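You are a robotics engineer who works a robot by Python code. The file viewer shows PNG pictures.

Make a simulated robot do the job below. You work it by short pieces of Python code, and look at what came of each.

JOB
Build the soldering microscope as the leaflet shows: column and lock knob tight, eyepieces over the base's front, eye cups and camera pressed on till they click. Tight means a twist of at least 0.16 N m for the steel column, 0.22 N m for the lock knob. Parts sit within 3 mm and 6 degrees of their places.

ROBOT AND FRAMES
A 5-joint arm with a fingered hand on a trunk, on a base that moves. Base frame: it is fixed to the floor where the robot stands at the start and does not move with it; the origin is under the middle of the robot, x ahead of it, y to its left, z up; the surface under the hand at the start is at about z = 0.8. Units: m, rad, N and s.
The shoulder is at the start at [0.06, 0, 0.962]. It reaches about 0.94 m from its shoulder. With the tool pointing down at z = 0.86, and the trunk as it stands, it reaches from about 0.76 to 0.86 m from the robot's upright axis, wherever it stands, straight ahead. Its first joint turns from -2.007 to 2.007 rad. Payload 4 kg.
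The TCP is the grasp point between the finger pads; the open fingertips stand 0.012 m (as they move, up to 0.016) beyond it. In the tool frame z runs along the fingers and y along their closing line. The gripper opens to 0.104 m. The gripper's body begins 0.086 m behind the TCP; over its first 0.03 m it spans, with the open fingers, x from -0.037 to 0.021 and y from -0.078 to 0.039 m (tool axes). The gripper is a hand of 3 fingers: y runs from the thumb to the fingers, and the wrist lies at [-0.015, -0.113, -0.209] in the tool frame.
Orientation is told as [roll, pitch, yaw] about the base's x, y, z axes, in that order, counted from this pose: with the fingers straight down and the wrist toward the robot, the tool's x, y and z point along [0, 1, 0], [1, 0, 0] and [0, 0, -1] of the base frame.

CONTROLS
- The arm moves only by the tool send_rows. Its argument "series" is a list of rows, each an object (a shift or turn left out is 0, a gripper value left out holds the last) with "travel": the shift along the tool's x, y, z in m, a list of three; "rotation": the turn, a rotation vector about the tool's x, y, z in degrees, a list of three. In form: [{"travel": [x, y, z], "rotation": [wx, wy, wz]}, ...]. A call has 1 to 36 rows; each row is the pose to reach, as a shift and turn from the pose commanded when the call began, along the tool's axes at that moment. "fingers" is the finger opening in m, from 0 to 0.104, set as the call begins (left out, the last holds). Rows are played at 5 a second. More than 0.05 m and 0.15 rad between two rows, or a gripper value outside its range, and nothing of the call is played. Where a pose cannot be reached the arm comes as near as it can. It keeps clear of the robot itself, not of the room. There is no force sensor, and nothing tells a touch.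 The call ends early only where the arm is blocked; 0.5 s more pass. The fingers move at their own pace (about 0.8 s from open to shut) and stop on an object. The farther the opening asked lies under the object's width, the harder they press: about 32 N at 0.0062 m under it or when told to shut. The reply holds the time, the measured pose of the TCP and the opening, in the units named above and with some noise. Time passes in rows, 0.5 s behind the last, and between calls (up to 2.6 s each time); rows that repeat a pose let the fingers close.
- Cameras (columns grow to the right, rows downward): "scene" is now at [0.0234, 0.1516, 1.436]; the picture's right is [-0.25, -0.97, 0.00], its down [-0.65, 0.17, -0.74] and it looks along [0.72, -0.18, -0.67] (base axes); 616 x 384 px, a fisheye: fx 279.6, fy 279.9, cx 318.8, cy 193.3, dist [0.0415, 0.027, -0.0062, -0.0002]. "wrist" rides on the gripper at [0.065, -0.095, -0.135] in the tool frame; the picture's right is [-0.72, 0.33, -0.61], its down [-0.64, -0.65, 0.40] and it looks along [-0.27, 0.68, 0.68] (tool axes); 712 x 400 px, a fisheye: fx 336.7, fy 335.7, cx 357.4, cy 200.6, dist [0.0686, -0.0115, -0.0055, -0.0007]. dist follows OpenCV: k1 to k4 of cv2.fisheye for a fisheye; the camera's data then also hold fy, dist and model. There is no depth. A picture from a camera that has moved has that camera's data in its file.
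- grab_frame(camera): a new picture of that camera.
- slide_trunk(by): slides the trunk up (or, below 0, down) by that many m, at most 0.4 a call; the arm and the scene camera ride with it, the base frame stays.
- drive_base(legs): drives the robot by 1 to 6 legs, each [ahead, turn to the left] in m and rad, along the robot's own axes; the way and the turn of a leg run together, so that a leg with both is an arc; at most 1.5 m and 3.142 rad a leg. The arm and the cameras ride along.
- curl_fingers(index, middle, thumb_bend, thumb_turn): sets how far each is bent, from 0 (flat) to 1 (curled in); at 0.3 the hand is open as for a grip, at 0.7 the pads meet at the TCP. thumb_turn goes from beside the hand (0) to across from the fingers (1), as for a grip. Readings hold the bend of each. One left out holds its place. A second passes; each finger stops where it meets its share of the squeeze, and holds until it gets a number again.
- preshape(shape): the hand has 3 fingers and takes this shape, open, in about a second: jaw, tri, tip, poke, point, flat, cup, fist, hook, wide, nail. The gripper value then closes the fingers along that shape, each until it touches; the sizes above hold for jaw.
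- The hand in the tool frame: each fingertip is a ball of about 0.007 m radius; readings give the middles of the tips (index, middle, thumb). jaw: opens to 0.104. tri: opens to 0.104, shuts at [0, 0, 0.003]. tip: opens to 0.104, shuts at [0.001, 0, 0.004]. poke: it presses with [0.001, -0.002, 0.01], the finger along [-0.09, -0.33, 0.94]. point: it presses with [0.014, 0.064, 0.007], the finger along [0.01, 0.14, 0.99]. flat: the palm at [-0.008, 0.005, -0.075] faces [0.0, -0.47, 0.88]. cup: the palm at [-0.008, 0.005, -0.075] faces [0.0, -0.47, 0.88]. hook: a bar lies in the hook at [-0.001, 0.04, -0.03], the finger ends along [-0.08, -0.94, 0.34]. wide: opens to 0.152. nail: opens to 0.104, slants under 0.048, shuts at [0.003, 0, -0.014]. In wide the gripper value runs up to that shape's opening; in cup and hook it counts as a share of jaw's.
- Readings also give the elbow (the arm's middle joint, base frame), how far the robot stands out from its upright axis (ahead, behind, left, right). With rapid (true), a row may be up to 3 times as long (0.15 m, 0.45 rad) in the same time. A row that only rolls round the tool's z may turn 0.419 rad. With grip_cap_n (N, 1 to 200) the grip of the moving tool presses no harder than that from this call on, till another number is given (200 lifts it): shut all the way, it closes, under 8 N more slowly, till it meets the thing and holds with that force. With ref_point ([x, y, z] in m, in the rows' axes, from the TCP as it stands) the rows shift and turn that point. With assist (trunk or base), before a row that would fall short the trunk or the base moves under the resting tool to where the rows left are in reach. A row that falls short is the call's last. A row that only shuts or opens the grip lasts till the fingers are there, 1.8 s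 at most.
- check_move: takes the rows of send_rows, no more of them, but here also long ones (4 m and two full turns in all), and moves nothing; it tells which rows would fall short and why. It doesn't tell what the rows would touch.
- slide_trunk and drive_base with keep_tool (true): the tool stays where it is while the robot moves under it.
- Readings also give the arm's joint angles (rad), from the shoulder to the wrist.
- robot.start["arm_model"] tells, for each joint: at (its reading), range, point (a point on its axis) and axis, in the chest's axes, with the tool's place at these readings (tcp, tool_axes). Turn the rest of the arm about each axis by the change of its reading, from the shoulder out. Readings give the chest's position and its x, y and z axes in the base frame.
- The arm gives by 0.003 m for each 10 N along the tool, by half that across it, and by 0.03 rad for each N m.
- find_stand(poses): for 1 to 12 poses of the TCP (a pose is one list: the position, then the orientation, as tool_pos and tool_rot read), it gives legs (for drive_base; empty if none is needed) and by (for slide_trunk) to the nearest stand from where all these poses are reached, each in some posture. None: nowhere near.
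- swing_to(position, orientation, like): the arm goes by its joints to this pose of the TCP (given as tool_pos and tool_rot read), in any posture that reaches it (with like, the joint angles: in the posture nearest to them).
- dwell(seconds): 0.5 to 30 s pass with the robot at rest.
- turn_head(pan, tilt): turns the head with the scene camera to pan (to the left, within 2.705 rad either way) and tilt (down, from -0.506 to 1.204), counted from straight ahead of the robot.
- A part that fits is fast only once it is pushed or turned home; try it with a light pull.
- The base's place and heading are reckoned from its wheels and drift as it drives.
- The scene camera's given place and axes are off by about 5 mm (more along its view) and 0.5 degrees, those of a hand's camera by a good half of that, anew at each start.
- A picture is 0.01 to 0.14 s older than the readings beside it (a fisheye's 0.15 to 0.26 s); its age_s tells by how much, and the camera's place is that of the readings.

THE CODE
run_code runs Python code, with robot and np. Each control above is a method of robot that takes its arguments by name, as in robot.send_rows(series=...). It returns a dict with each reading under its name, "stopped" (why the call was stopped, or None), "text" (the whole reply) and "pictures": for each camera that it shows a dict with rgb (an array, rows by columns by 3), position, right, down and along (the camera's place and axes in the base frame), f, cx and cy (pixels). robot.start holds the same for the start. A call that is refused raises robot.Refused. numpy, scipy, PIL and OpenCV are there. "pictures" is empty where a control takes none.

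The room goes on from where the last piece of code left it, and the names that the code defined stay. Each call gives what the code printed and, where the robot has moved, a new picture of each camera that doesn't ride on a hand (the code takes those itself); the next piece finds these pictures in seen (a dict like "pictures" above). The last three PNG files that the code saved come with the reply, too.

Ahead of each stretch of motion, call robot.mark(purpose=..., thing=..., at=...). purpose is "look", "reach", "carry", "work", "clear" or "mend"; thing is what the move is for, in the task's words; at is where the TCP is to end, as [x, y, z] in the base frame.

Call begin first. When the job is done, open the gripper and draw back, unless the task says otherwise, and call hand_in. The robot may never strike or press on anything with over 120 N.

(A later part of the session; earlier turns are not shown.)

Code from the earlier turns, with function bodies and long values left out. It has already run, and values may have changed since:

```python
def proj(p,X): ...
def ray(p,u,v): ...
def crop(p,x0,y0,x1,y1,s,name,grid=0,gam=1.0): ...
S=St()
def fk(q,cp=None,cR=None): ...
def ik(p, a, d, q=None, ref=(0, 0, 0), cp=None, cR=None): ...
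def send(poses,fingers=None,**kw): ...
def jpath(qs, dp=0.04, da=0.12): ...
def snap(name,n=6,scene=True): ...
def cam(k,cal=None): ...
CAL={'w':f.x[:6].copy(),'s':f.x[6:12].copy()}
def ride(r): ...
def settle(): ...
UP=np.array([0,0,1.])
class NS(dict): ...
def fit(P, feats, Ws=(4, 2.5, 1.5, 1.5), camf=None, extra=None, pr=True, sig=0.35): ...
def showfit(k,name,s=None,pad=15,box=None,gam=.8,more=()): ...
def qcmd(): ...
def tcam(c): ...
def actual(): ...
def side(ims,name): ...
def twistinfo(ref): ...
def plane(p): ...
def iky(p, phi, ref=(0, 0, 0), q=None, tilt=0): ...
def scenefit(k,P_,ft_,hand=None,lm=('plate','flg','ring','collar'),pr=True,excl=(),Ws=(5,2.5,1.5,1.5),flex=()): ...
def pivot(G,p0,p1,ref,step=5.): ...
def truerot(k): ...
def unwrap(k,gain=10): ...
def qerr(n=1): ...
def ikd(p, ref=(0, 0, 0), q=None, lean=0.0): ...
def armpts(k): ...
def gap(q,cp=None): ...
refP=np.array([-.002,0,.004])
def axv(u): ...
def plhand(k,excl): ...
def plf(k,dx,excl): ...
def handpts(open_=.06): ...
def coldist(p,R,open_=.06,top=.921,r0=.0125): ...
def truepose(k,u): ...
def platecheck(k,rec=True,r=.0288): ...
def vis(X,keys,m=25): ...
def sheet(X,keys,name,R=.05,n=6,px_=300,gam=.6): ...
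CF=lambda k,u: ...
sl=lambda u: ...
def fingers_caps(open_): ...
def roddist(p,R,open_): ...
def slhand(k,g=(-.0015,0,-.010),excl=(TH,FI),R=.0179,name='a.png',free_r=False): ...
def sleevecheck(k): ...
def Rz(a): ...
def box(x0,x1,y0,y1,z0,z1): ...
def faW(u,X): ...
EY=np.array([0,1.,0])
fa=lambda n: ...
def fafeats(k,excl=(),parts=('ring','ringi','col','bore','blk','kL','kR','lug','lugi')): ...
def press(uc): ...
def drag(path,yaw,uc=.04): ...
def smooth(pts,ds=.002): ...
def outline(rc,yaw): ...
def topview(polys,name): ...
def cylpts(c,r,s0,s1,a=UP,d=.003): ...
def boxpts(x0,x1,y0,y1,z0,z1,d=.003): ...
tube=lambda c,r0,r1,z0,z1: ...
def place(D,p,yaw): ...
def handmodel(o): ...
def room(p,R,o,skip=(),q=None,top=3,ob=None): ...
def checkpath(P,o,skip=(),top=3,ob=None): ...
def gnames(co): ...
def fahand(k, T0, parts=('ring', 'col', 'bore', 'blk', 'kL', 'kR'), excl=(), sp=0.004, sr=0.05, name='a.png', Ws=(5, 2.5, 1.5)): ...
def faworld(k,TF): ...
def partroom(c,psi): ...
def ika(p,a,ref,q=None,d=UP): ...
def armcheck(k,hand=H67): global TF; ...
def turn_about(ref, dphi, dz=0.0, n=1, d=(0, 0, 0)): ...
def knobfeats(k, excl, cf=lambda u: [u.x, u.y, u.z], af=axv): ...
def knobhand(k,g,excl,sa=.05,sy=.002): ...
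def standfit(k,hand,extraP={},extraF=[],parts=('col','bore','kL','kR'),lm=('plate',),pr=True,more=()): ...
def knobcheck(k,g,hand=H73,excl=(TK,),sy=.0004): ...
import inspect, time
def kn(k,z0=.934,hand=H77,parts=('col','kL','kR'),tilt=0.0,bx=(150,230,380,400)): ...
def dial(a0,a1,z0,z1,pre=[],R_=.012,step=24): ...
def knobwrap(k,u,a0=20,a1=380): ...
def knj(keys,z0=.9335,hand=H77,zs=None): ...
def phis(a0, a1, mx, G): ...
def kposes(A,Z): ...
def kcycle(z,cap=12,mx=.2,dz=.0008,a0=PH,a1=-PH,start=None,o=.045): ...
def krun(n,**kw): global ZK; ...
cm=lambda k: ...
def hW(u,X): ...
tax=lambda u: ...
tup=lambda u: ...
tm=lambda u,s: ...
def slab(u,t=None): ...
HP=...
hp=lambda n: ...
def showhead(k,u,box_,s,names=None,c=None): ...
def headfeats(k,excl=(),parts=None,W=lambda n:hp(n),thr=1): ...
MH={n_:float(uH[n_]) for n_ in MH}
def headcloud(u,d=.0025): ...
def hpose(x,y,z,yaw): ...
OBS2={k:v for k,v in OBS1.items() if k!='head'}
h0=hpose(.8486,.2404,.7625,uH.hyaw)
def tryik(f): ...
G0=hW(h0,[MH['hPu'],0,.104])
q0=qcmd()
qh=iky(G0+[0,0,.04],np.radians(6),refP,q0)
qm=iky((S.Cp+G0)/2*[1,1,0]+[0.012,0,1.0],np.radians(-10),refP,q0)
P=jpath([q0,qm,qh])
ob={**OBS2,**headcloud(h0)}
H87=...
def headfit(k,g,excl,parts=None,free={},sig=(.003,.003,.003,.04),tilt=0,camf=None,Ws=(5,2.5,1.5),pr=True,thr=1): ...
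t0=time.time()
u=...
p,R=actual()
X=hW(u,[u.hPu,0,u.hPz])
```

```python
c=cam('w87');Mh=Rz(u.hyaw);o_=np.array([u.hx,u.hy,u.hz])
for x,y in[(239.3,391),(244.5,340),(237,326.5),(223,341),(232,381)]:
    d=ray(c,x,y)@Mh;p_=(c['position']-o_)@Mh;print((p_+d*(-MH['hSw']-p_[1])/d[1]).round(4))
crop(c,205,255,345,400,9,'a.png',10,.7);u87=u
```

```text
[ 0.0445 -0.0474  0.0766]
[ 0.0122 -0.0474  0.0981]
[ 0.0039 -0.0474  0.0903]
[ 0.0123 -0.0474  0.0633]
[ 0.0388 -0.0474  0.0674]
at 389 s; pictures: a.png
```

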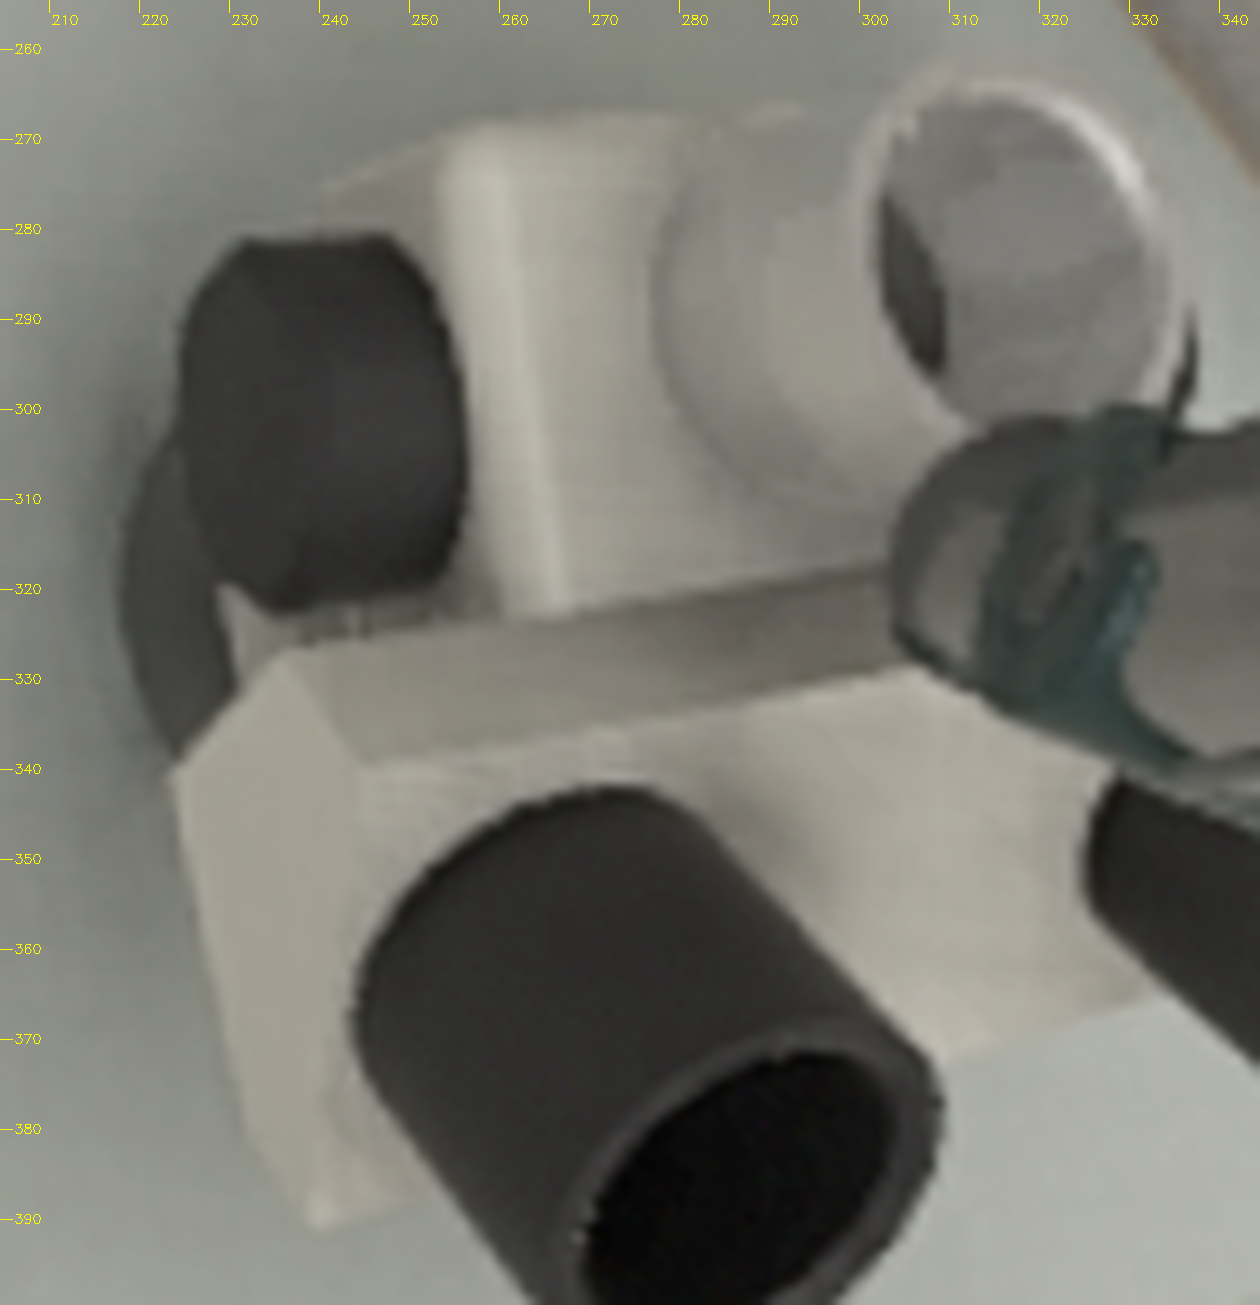

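```python
PROF=[(.0445,.0766),(.0122,.0985),(.0045,.089),(.0123,.0633),(.0385,.0675)]
def slab(u,t=None): return np.array([[a,w,z] for a,z in PROF for w in(-u.hSw,u.hSw)])
HP['slab']=slab
X0=S.Cp+S.CR@refP;D=np.array([.004,-.0028,-.041]);q=qcmd();P=[]
for s,sz in((.6,.15),(1,.45),(1,.75),(1,.93),(1,1)): q=iky(X0+D*[s,s,sz],np.radians(6),refP,q);P.append(fk(q))
robot.mark(purpose='reach',thing='head',at=P[-1][0].tolist())
r=send(P);settle();snap('88',scene=False);twistinfo(refP)
u=headfit('w88',u87,[H87],parts=('tubeL','tubeR','mouthL','mouthR','barrel','slab','photo','photoi','knobL'));showfit('w88','a.png',box=(200,200,420,400))
p,R=actual();X=hW(u,[u.hPu,0,u.hPz-.01]);print('photo grip',X,'in tool',(X-p)@R)
```

```text
t 391.0 stop None pos [0.8574, 0.254, 0.8712] rpy [-0.087, 0.0, 0.301] open 0.0426 bend [0.53, 0.53, 0.54, 1.0] q [-0.175, 1.168, 0.0, 1.749, 0.0, -0.428, -0.145] chest [0.2535, 0.1411, 1.3192] xyh [0.2531, 0.1411, 0.014]
  err mm [-2.1  1.6  1.9] deg [0.13 0.04 0.03]
ref [0.857  0.2508 0.8665] err mm [-3.2  0.7  1. ] rot err mrad [0.3 0.1 1.9] dq7 0.003
t 391.5 bend [0.53, 0.53, 0.54, 1.0] open 0.0432 tips [[0.0061, 0.0299, 0.0042], [-0.0109, 0.0293, 0.0038], [-0.0004, -0.0288, 0.0029]] h [ 0.0214  0.0211 -0.0247] v [ 0.0214  0.0207 -0.015 ]
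hx=0.8479(0.1)  hy=0.2374(0.1)  hz=0.7618(0.1)  hyaw=-2.1125(1.0)
  fit: w88:127/0.57 w88:88/0.49 w88:52/0.32 w88:73/0.28 w88:44/0.35 w88:53/0.21 w88:70/0.63 w88:64/0.25 w88:38/0.47
photo grip [0.8554 0.25   0.8656] in tool [-0.0022 -0.0018  0.0049]
at 392 s; pictures: scene, w.png, a.png
```

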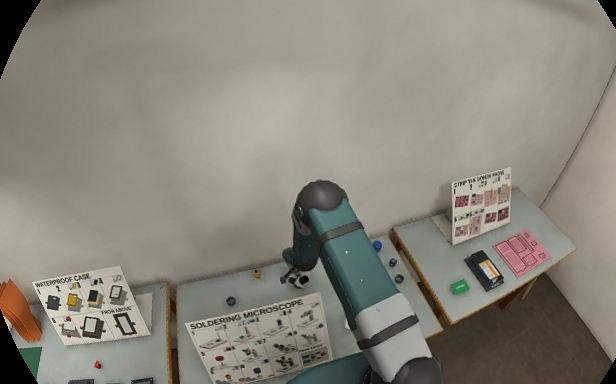

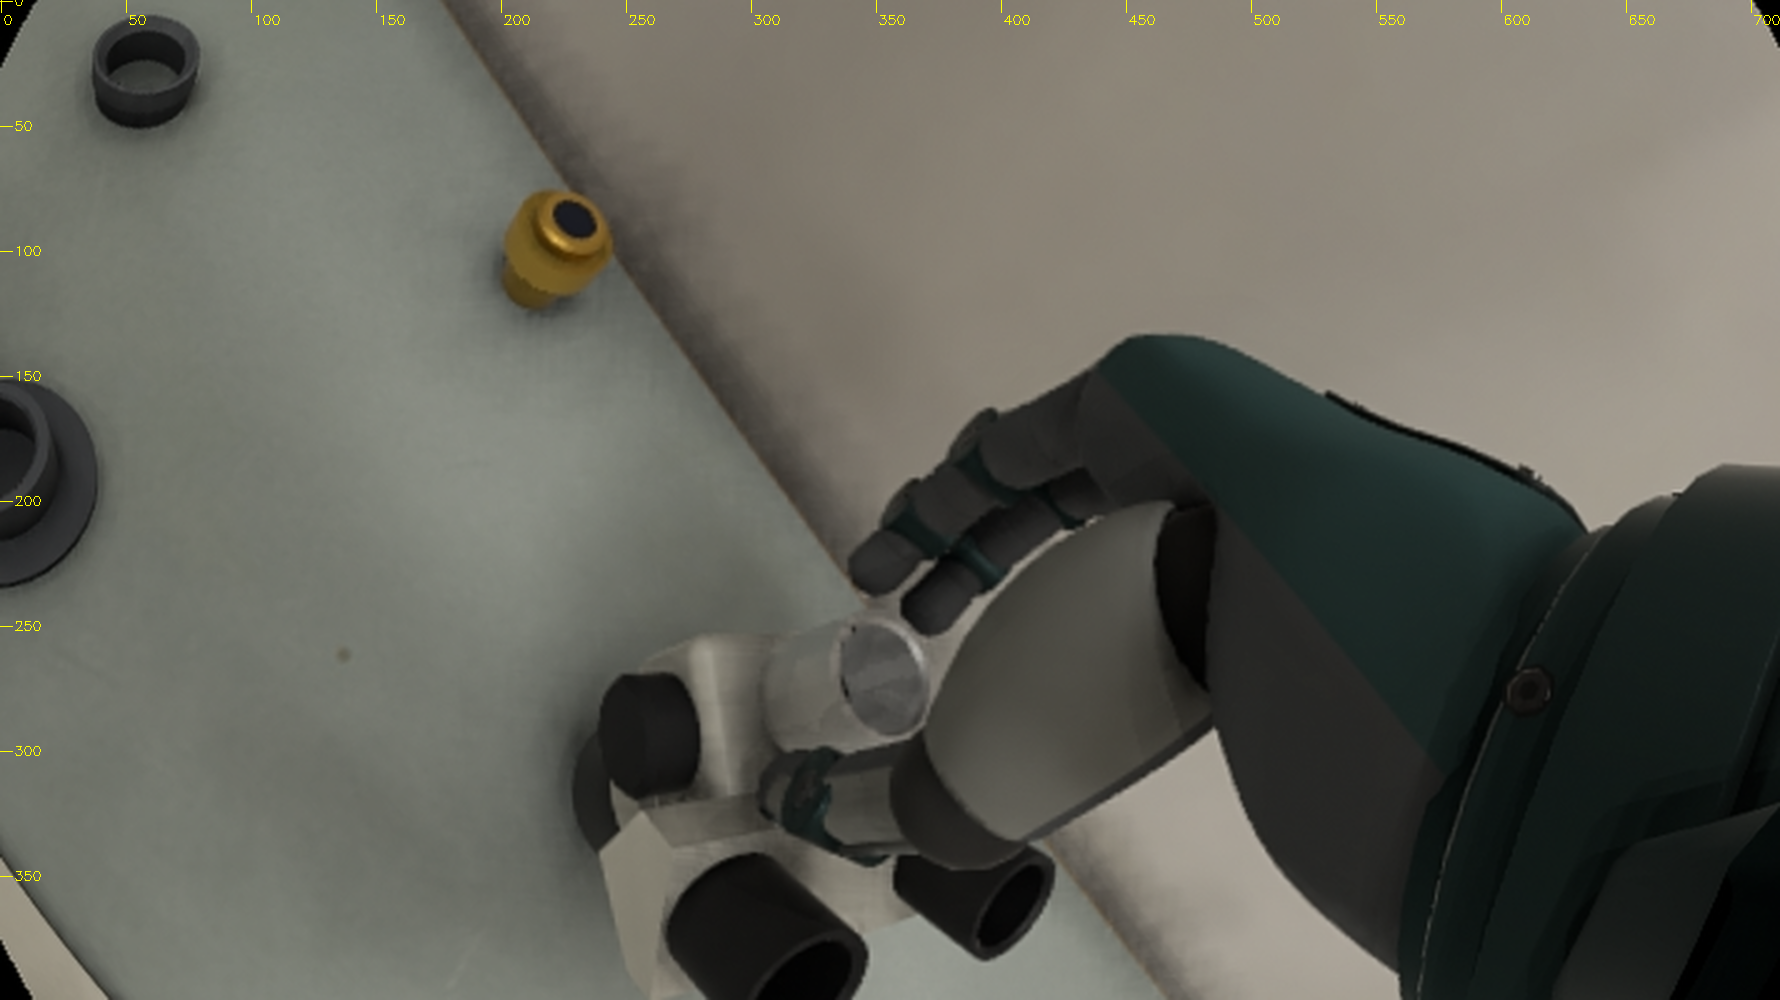

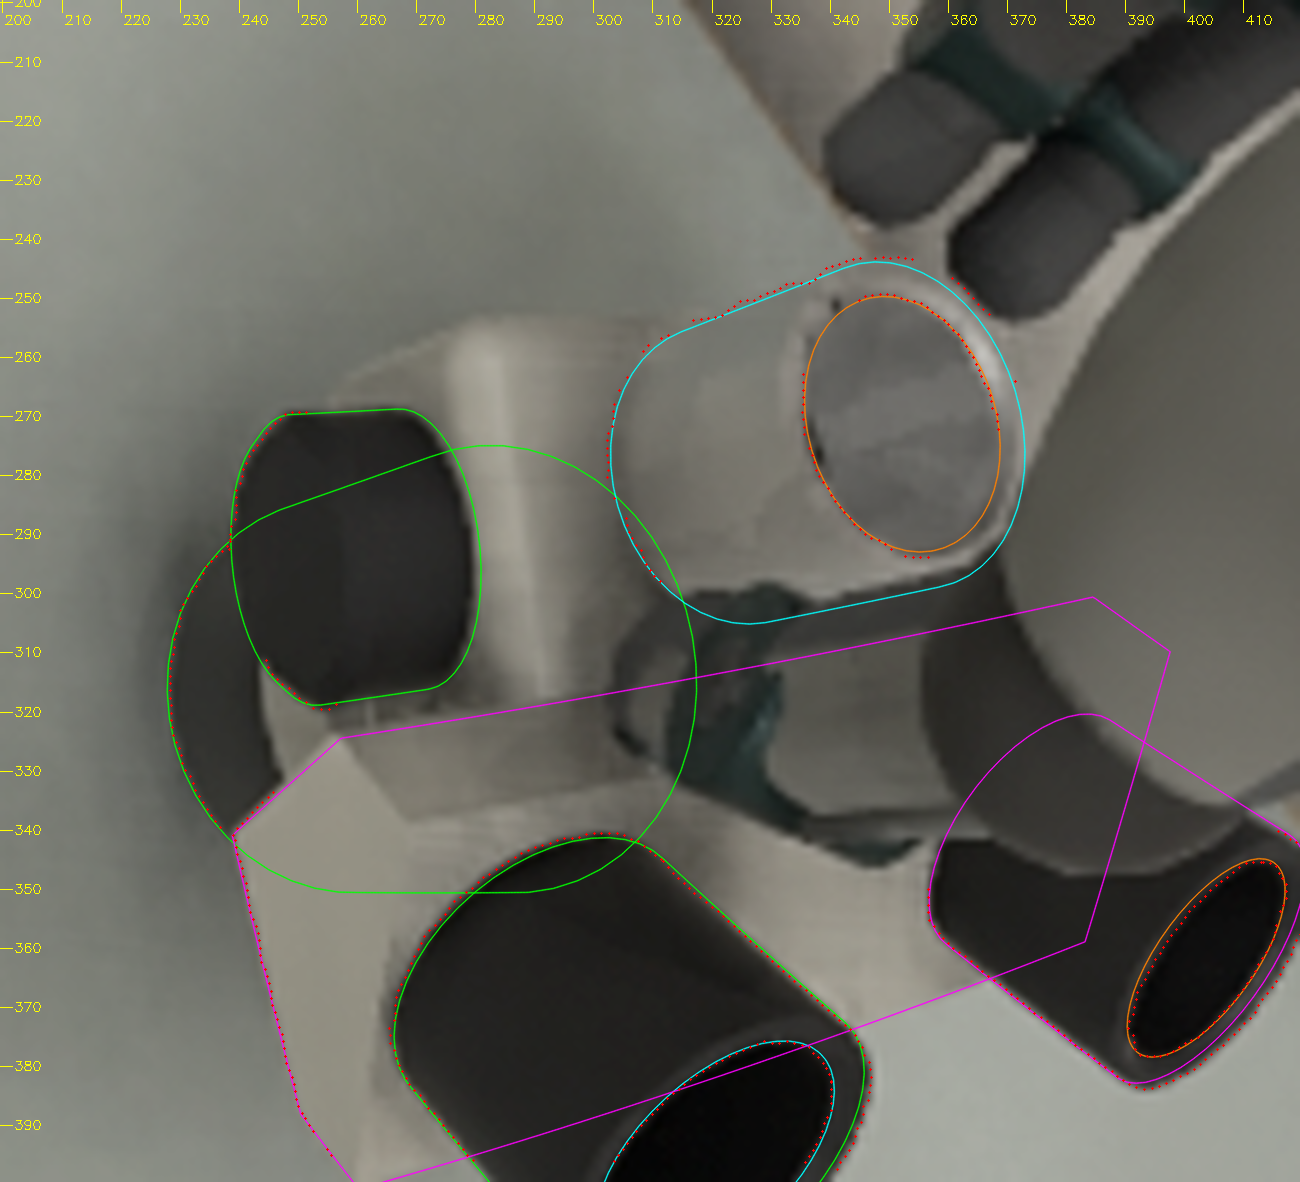

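```python
G1=S.Cp+S.CR@refP;y0=S.CR[:,1].copy();off=Rz(u.hyaw)@[MH['hPu'],0,0];q=qcmd();P=[(S.Cp,S.CR)]*2
for th in -45*np.array([.04,.13,.24,.35,.46,.57,.67,.77,.86,.93,.98,1]):
    M_=Rz(np.radians(th));q,e=ik(G1+M_@off-off+[0,0,-.0005],[0,1,0],M_@y0,q,refP);P.append(fk(q))
print(room(*P[-1],.028,('photo',),q,5,{**OBS2,**headcloud(hpose(u.hx,u.hy,u.hz,u.hyaw-np.radians(45)))}),gap(q))
robot.mark(purpose='work',thing='head',at=P[-1][0].tolist())
r=send(P,fingers=0,grip_cap_n=8);settle();snap('89');twistinfo(refP)
```

```text
body-middle 2.7 | slab-thumb 9.3 | hknobs-middle 11.7 | leaflet-fore 13.9 | tubes-thumb 18.3 joint [0.7102 0.1872 1.0412] fore 0.0549 neck 0.0549
t 395.3 stop None pos [0.864, 0.2441, 0.8696] rpy [0.544, 0.003, -0.482] open 0.0205 bend [0.64, 0.64, 0.59, 1.0] q [-0.108, 1.246, 0.0, 1.82, 0.0, -0.74, 0.789] chest [0.2538, 0.1409, 1.3192] xyh [0.2531, 0.1411, 0.014]
  err mm [-2.7  3.3  0.1] deg [0.28 0.05 0.16]
ref [0.8644 0.244  0.8658] err mm [-2.5  2.9  0.8] rot err mrad [1.4 1.3 3.9] dq7 0.0035
t 395.8 bend [0.64, 0.64, 0.59, 1.0] open 0.0205 tips [[0.0067, 0.0138, 0.0046], [-0.0116, 0.0161, 0.0036], [0.0004, -0.0231, 0.0032]] h [ 0.0083  0.0107 -0.0204] v [ 0.012   0.0126 -0.0113]
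at 396 s; pictures: scene, w.png
```

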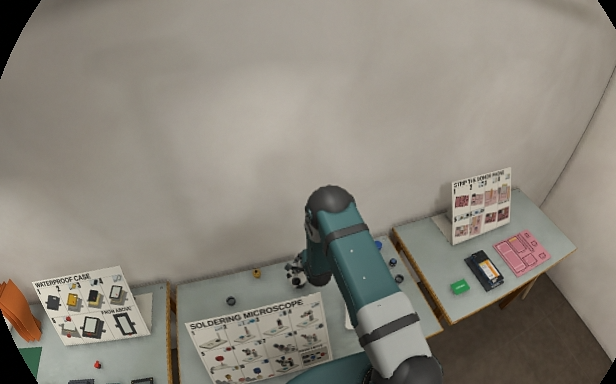

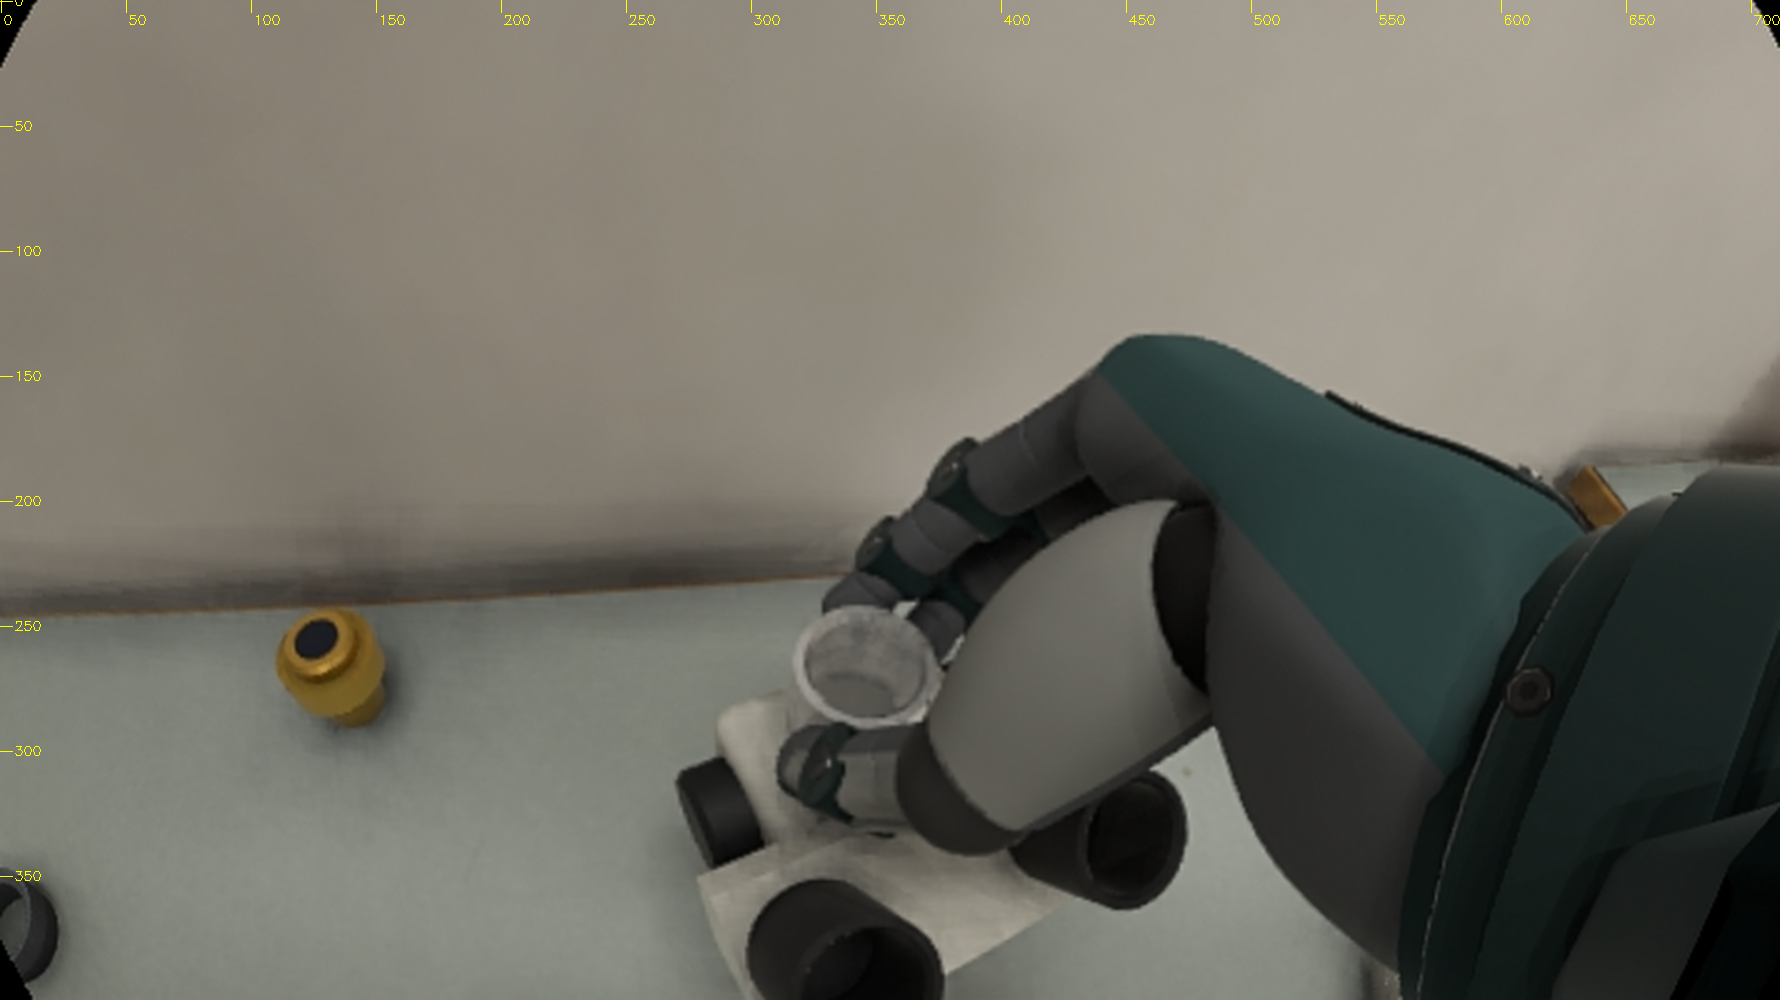

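```python
H89=[(309,303),(318,290),(335,287),(366,288),(372,275),(380,250),(420,205),(712,170),(712,400),(560,400),(482,292),(410,340),(385,345),(350,337),(322,325),(310,316)]
g=hpose(u.hx,u.hy+.001,.762,np.radians(196))
u=headfit('w89',g,[H89],parts=('tubeL','tubeR','mouthR','slab','body','photo','knobL'),tilt=.02,sig=(.003,.003,.001,.08),Ws=(7,4,2,1.5));showfit('w89','a.png',box=(255,225,490,400));print(np.degrees(u.hyaw)%360);u89=u
```

```text
hx=0.8475(0.2)  hy=0.2382(0.1)  hz=0.7639(0.1)  hyaw=3.5212(0.9)  hta=-0.0043(1.6)  htb=-0.0034(2.1)
  fit: w89:110/0.19 w89:102/0.24 w89:66/0.88 w89:94/0.08 w89:22/0.43 w89:83/0.39 w89:47/0.25
201.7492123760264
at 396 s; pictures: a.png
```

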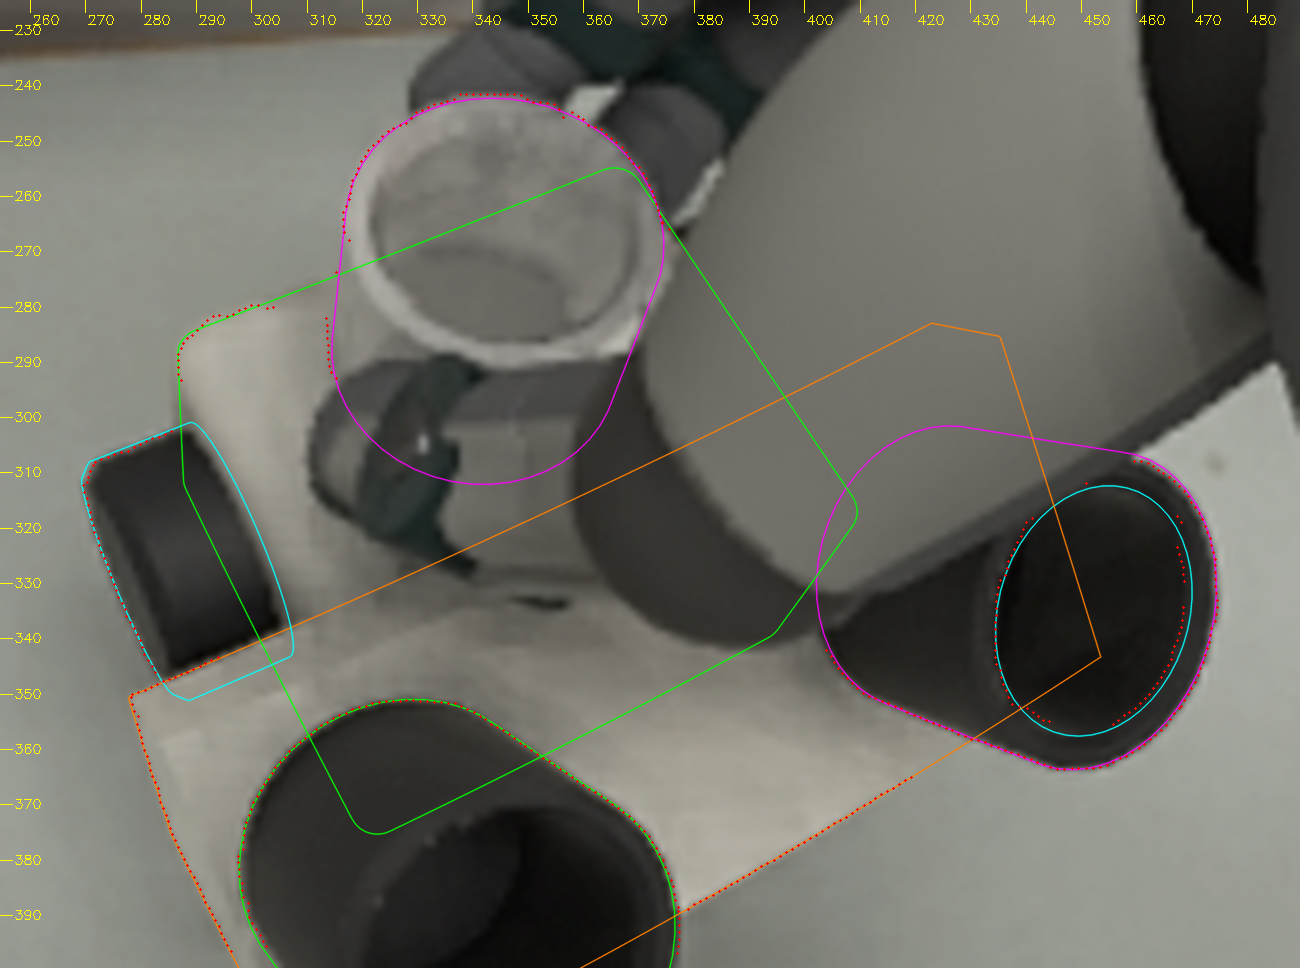

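```python
def headcloud(u,d=.0025):
    T=[cylpts(tm(u,s),u.hTr,-u.hTl,0,tax(u),d) for s in(-1,1)];g=lambda a,b:np.linspace(a,b,int(abs(b-a)/d)+2);PR=np.array(PROF+PROF[:1])
    Sl=np.array([[a,w,z] for A_,B_ in zip(PR[:-1],PR[1:]) for a,z in np.linspace(A_,B_,int(np.linalg.norm(A_-B_)/d)+2) for w in g(-u.hSw,u.hSw)])
    Bd=np.array([[x,y,z] for x in g(u.hB0,.02) for y in g(-u.hBw,u.hBw) for z in g(.05,u.hBz) if abs(y)>u.hBw-1e-4 or z>u.hBz-1e-4 or x<u.hB0+1e-4])
    D=dict(tubes=np.vstack(T),slab=Sl,body=Bd,photo=cylpts([u.hPu,0,0],u.hPr,u.hBz,u.hPz,UP,d),hknobs=cylpts([u.hKu,0,u.hKz],u.hKr,-u.hKw,u.hKw,EY,d),barrel=np.vstack([cylpts([0,0,0],u.hRb,-.003,u.hF0),cylpts([0,0,0],u.hRf,u.hF0,u.hF1)]))
    return {k:hW(u,v) for k,v in D.items()}
E0=np.array([-.0028,.0015,.001])   # usual actual - commanded
hc=hpose(*(np.array([.8477,.2380,.7628])-E0),u89.hyaw);ob={**OBS2,**headcloud(hc)}
GW=hW(hc,[.007,.0008,.0735]);phW=np.degrees(hc.hyaw-np.pi-plane(GW));print(phW)
q0=qcmd();X0=S.Cp+S.CR@refP
qa=iky(X0+[0,0,.012],np.radians(-35.5),refP,q0);qb=iky(X0+[-.003,-.001,.027],np.radians(-29),refP,qa)
P1=[fk(q0),fk(qa),fk(qb)];checkpath(P1,.038,ob=ob);print()
qc=iky((X0+GW)/2*[1,1,0]+[0,0,.899],np.radians(-10),refP,qb);qd=iky(GW+[0,0,.05],np.radians(phW-3),refP,qc);qe=iky(GW+[0,0,.025],np.radians(phW),refP,qd);qf=iky(GW,np.radians(phW),refP,qe)
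P2=jpath([qb,qc,qd,qe,qf],dp=.018,da=.13);checkpath(P2,.095,ob=ob,top=4)
```

```text
11.973066073300146
[0.867 0.241 0.869] photo-thumb 0.2 | body-middle 2.8 | slab-thumb 6.4
[0.867 0.241 0.881] photo-thumb 0.8 | slab-thumb 14.3 | body-middle 15.2
[0.864 0.241 0.896] photo-middle 11.4 | tubes-thumb 23.9 | slab-thumb 26.1

[0.863 0.24  0.898] tubes-thumb 8.8 | slab-thumb 31.1 | photo-middle 35.8 | body-thumb 38.3
[0.861 0.24  0.902] tubes-thumb 12.2 | photo-middle 35.6 | slab-thumb 36.4 | wall-index 41.2
[0.858 0.239 0.903] tubes-thumb 15.7 | photo-middle 34.4 | slab-thumb 40.9 | wall-index 41.8
[0.856 0.239 0.903] tubes-thumb 17.8 | photo-index 32.3 | slab-thumb 43.4 | wall-index 43.4
[0.853 0.238 0.901] tubes-thumb 18.2 | photo-index 28.7 | slab-thumb 43.8 | body-middle 44.3
[0.85  0.237 0.898] tubes-thumb 18.5 | photo-index 23.5 | body-middle 41.4 | slab-thumb 43.6
[0.846 0.236 0.893] photo-index 16.9 | tubes-thumb 18.8 | body-index 35.7 | slab-thumb 42.4
[0.843 0.235 0.88 ] photo-index 10.8 | tubes-thumb 14.9 | body-index 22.9 | slab-thumb 33.8
[0.843 0.236 0.864] photo-index 11.3 | body-index 12.1 | tubes-thumb 12.8 | slab-thumb 20.0
[0.843 0.236 0.847] slab-thumb 10.0 | body-middle 10.2 | tubes-thumb 10.3 | photo-middle 12.7
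[0.843 0.236 0.839] tubes-thumb 8.8 | slab-thumb 9.2 | body-index 10.3 | photo-middle 13.3
at 396 s; pictures: none, as the robot has not moved
```

```python
robot.mark(purpose='reach',thing='head',at=P2[-1][0].tolist())
r=send(P1,fingers=.038)
r=send(P2,fingers=.095);settle();snap('90');twistinfo(refP);print(gap(S.q))
```

```text
Traceback (most recent call last):
  File "code182", line 2, in <module>
    r=send(P1,fingers=.038)
  File "code5", line 28, in send
    r=robot.send_rows(series=rows,**kw);upd(r);S.Cp,S.CR=poses[-1]
Refused: row 3 steps farther than a row can; nothing moved
at 396 s; pictures: scene
```

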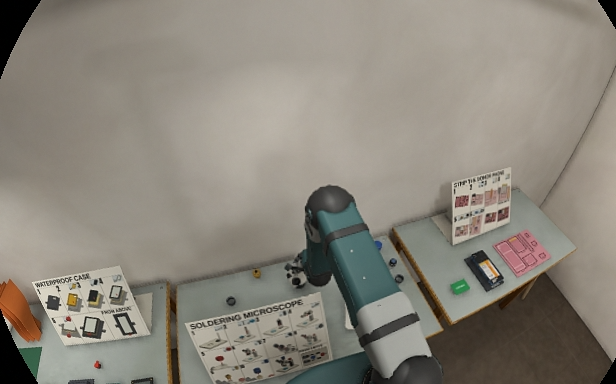

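```python
qab=iky(X0+[-.001,0,.021],np.radians(-32.3),refP,qa);P1=[fk(q0),fk(qa),fk(qab),fk(qb)]
r=send(P1,fingers=.038)
r=send(P2,fingers=.095);settle();snap('90');twistinfo(refP);print(gap(S.q))
```

```text
t 397.6 stop None pos [0.861, 0.2429, 0.8982] rpy [0.377, -0.001, -0.331] open 0.0396 bend [0.55, 0.56, 0.55, 1.0] q [-0.113, 1.126, 0.0, 1.859, 0.0, -0.578, 0.583] chest [0.2534, 0.1409, 1.3192] xyh [0.2531, 0.1411, 0.014]
  err mm [-3.   2.4  1.7] deg [ 0.23 -0.14 -0.1 ]
t 400.2 stop None pos [0.841, 0.238, 0.8388] rpy [-0.161, -0.001, 0.377] open 0.0947 bend [0.34, 0.33, 0.33, 0.98] q [-0.159, 1.243, 0.0, 1.754, 0.0, -0.52, -0.26] chest [0.2536, 0.1411, 1.3192] xyh [0.2531, 0.1411, 0.014]
  err mm [-2.3  2.4 -0.1] deg [ 0.2   0.02 -0.15]
ref [0.8415 0.2347 0.8368] err mm [-2.8  1.5  1.5] rot err mrad [ 4.6 -0.6 -1.3] dq7 0.009
t 400.7 bend [0.34, 0.33, 0.33, 0.98] open 0.0947 tips [[0.0058, 0.0549, 0.0031], [-0.0111, 0.0541, 0.004], [-0.0001, -0.0547, 0.0031]] h [ 0.042   0.0408 -0.0455] v [ 0.0355  0.0358 -0.0304]
joint [0.7287 0.2144 1.0476] fore 0.0749 neck 0.0749
at 401 s; pictures: scene, w.png
```

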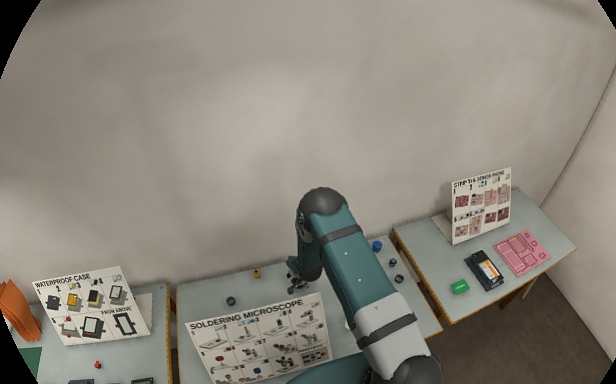

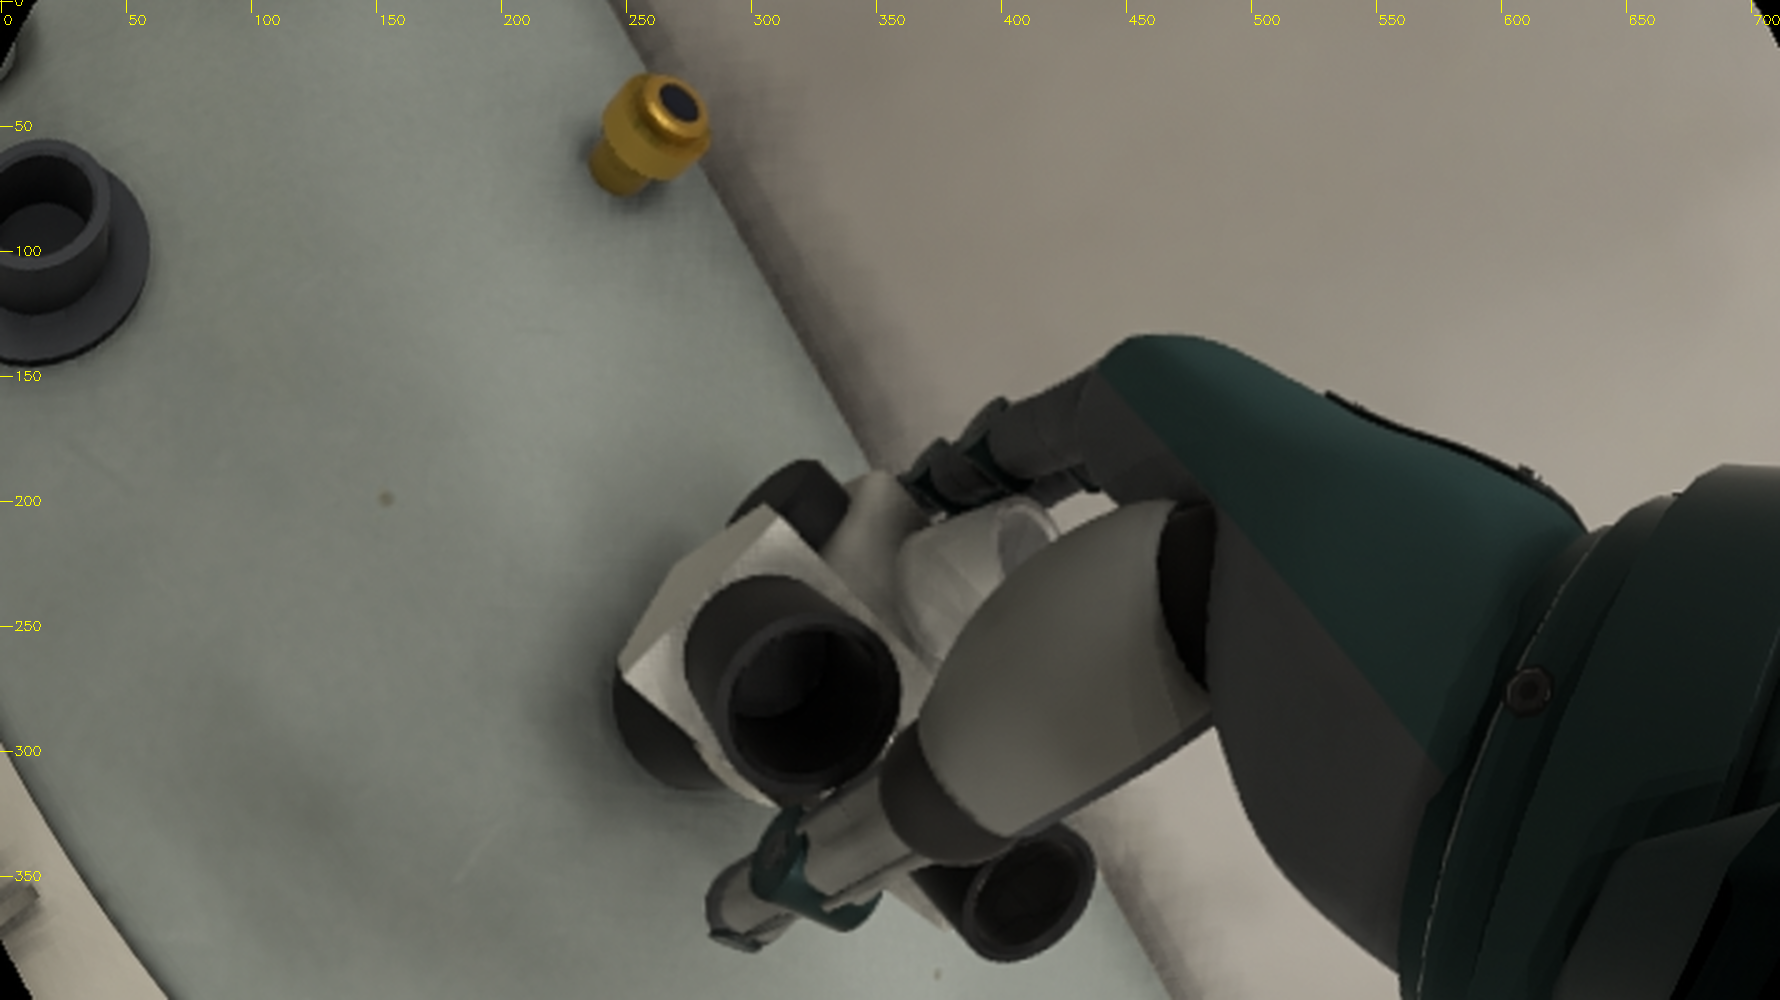

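```python
H90=[(280,362),(298,338),(303,325),(325,315),(350,300),(365,285),(378,250),(415,215),(420,200),(375,208),(358,192),(375,170),(450,130),(712,170),(712,400),(560,400),(482,292),(425,330),(400,345),(368,346),(352,365),(335,375),(300,383),(282,378)]
u=headfit('w90',u89,[H90],parts=('tubeL','tubeR','mouthL','mouthR','slab','body','barrel','photo','knobL'),tilt=.005,sig=(.003,.003,.002,.04));showfit('w90','a.png',box=(230,170,450,400));print(np.degrees(u.hyaw)%360);u90=u
def tipsin(u):
    p,R=actual();T=p+np.array(S.r['fingertips'])@R.T;print('tips in head frame mm',(((T-[u.hx,u.hy,u.hz])@Rz(u.hyaw))*1e3).round(1).tolist(),'closing line',np.degrees(np.arctan2(R[1,1],R[0,1])).round(1))
tipsin(u)
```

```text
hx=0.8479(0.1)  hy=0.2368(0.1)  hz=0.7644(0.1)  hyaw=3.5209(0.7)  hta=-0.0019(0.8)  htb=-0.0008(0.6)
  fit: w90:177/0.25 w90:103/0.76 w90:72/0.37 w90:70/0.33 w90:135/0.26 w90:23/0.19 w90:64/0.13 w90:54/0.35 w90:52/0.16
201.7353501220608
tips in head frame mm [[-48.2, -8.2, 72.1], [-47.4, 8.6, 73.9], [61.4, -2.5, 72.8]] closing line 21.7
at 401 s; pictures: a.png
```

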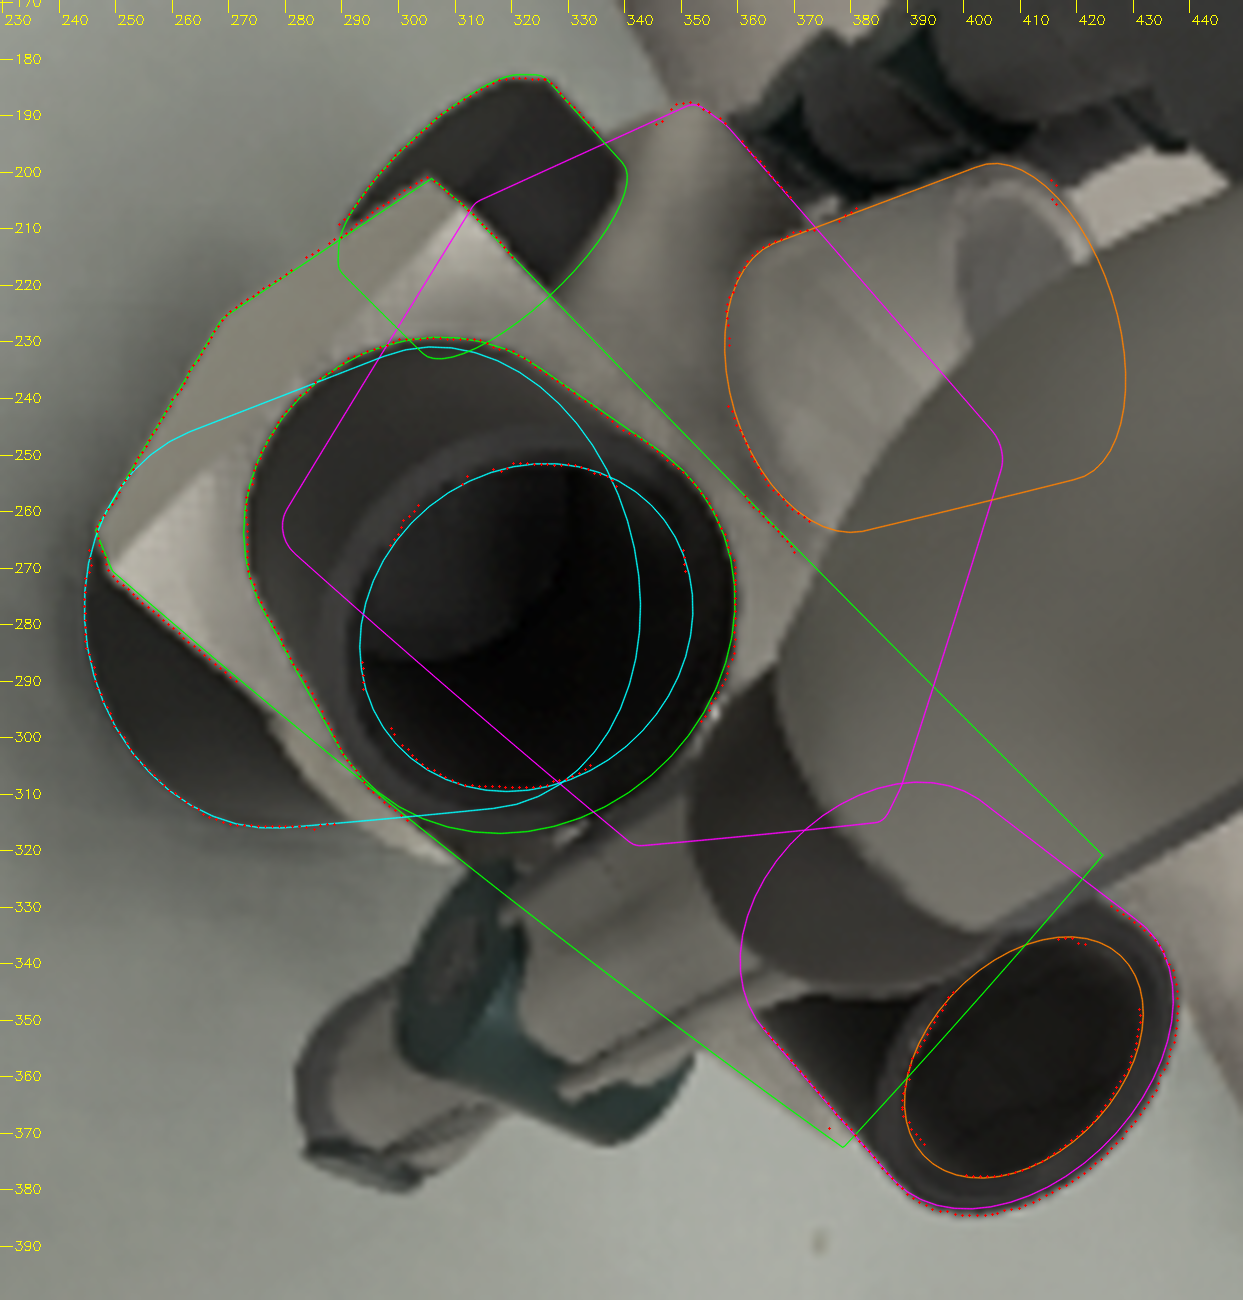

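```python
tc=tcam(CAL['w'])
for nm,(x,y),tip in(('o95',(311,340),(0,-.0547,.0031)),('o56',(320,327),(0,-.0357,.0031)),('o43',(323,319),(0,-.0311,.0034)),('o30',(327,309),(0,-.0246,.003))):
    d=ray(tc,x,y)
    for xs in(.009,.011): X=tc['position']+d*(xs-tc['position'][0])/d[0];print(nm,X.round(4),'slant deg',np.degrees(np.arctan2(tip[1]-X[1],tip[2]-X[2])).round(1),end=' | ')
    print(proj(tc,tip).round(1))
side([crop(cam(k),270,270,400,390,4.6,None,10,.6) for k in('w90','w77','w76')],'a.png')
```

```text
o95 [ 0.009  -0.0521 -0.0191] slant deg -6.6 | o95 [ 0.011  -0.0537 -0.0233] slant deg -2.2 | [[299.5 358.1]]
o56 [ 0.009  -0.0461 -0.0217] slant deg 22.8 | o56 [ 0.011  -0.0479 -0.0259] slant deg 22.9 | [[315.3 324.3]]
o43 [ 0.009  -0.0421 -0.0211] slant deg 24.1 | o43 [ 0.011  -0.044  -0.0253] slant deg 24.2 | [[318.6 316.6]]
o30 [ 0.009  -0.0369 -0.0206] slant deg 27.5 | o30 [ 0.011  -0.039  -0.0248] slant deg 27.4 | [[324.  305.9]]
at 401 s; pictures: a.png
```

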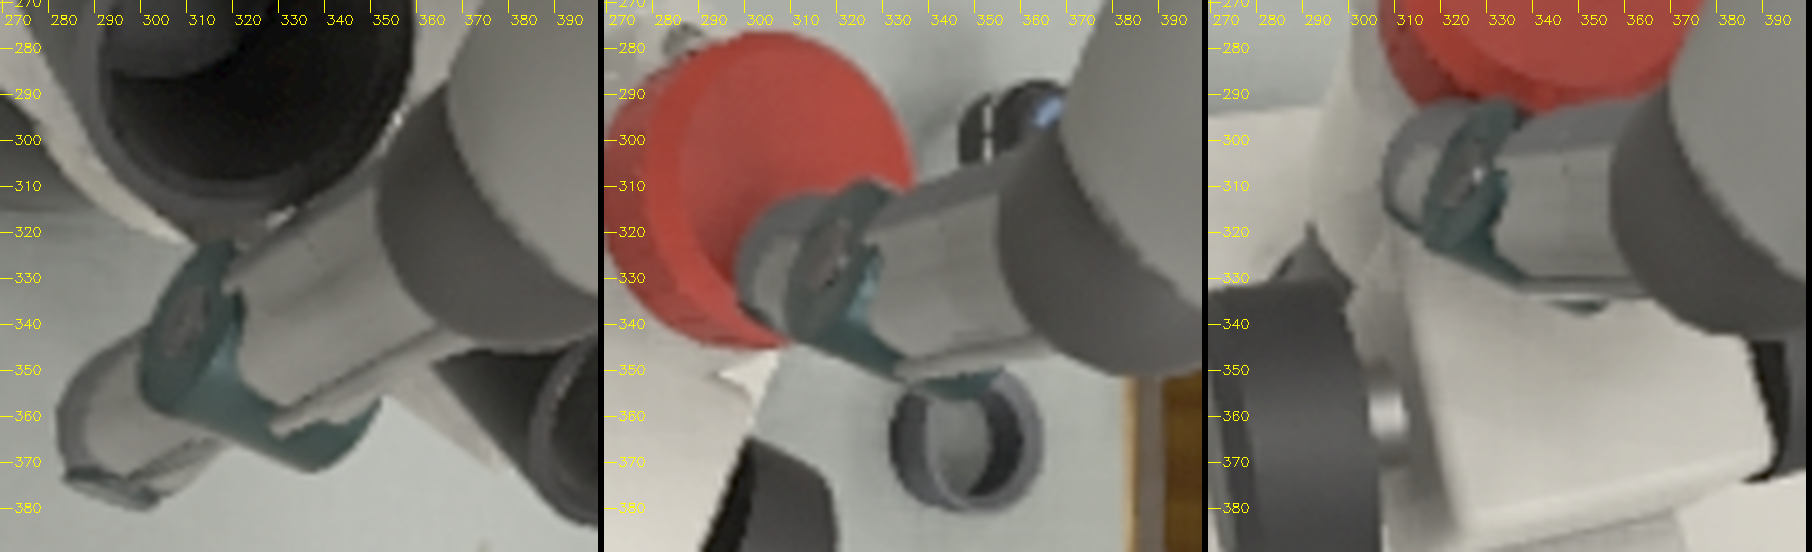

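```python
def handmodel(o):
    y=o/2+.007;L=[];ko=np.interp(o,[.056,.095],[.012,-.002])
    def cap(n,a,b,r,m=6): L.extend((n,x,r) for x in np.linspace(a,b,m))
    for n,x in(('index',.006),('middle',-.011)):
        k1=(x,y+.005+.06*(.059-y),-.018);k2=(x,.55*y+.031,-.042);cap(n,(x,y,.004),k1,.0072);cap(n,k1,k2,.0088);cap(n,k2,(x,.03,-.08),.0095)
    cap('thumb',(0,-y,.003),(0,-y-ko,-.022),.008);cap('thumb',(0,-y-ko,-.022),(0,-.3*y-.034,-.048),.0105);cap('thumb',(0,-.3*y-.034,-.055),(0,-.04,-.085),.017)
    cap('palm',(-.008,.012,-.095),(-.008,-.05,-.115),.029);cap('wrist',(-.012,-.04,-.12),(-.015,-.113,-.209),.04);cap('cam',(.065,-.095,-.135),(.065,-.095,-.135),.024,1);cap('cam',(.06,-.095,-.14),(.0,-.085,-.16),.015)
    return [l[0] for l in L],np.array([l[1] for l in L]),np.array([l[2] for l in L])
G1=S.Cp+S.CR@refP;y0=S.CR[:,1].copy();off=Rz(u.hyaw)@[.007,0,0];q=qcmd();sh=Rz(u.hyaw)@[0,.0005,0]
q,e=ik(G1+sh,[0,1,0],y0,q,refP);P=[fk(q)]*3
for th in(-1.5,-4,-6.5,-8):
    M_=Rz(np.radians(th));q,e=ik(G1+sh+M_@off-off,[0,1,0],M_@y0,q,refP);P.append(fk(q))
robot.mark(purpose='work',thing='head',at=P[-1][0].tolist())
r=send(P,fingers=0,grip_cap_n=10);settle();snap('91',scene=False);twistinfo(refP)
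g=NS(u90);g.hyaw-=np.radians(7.5)
H91=[(285,345),(298,328),(305,315),(325,308),(350,296),(365,283),(378,250),(415,215),(420,200),(375,212),(355,196),(372,170),(450,130),(712,170),(712,400),(560,400),(482,292),(425,330),(400,345),(368,346),(352,360),(335,368),(300,368),(286,362)]
HPARTS=('tubeL','tubeR','mouthL','mouthR','slab','body','barrel','photo','knobL')
u=headfit('w91',g,[H91],parts=HPARTS,tilt=.03,sig=(.003,.003,.002,.04),Ws=(7,4,2,1.5));showfit('w91','a.png',box=(230,170,450,400));print(np.degrees(u.hyaw)%360);u91=u;tipsin(u)
```

```text
t 403.0 stop None pos [0.84, 0.2379, 0.8397] rpy [-0.062, 0.002, 0.243] open 0.0714 bend [0.43, 0.42, 0.43, 0.99] q [-0.15, 1.237, 0.0, 1.752, 0.0, -0.496, -0.101] chest [0.254, 0.141, 1.3191] xyh [0.2531, 0.1411, 0.014]
  err mm [-3.6  2.1  0.5] deg [0.11 0.15 0.17]
ref [0.841  0.236  0.8354] err mm [-3.2  2.3  0.1] rot err mrad [1.5 2.9 3.8] dq7 0.0058
t 403.5 bend [0.43, 0.42, 0.43, 0.99] open 0.0714 tips [[0.0057, 0.0433, 0.0036], [-0.0106, 0.0439, 0.0035], [0.0003, -0.0429, 0.0034]] h [ 0.0324  0.033  -0.0363] v [ 0.0289  0.0292 -0.0231]
hx=0.8470(0.1)  hy=0.2373(0.1)  hz=0.7621(0.1)  hyaw=3.4112(0.7)  hta=-0.0018(0.9)  htb=0.0037(0.6)
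  fit: w91:171/0.24 w91:84/0.69 w91:96/0.25 w91:50/0.17 w91:126/0.29 w91:22/0.45 w91:55/0.12 w91:52/0.22 w91:42/0.21
195.44465827611458
tips in head frame mm [[-37.4, -6.9, 73.1], [-37.6, 9.4, 74.3], [48.9, -3.7, 73.9]] closing line 14.0
at 403 s; pictures: scene, w.png, a.png
```

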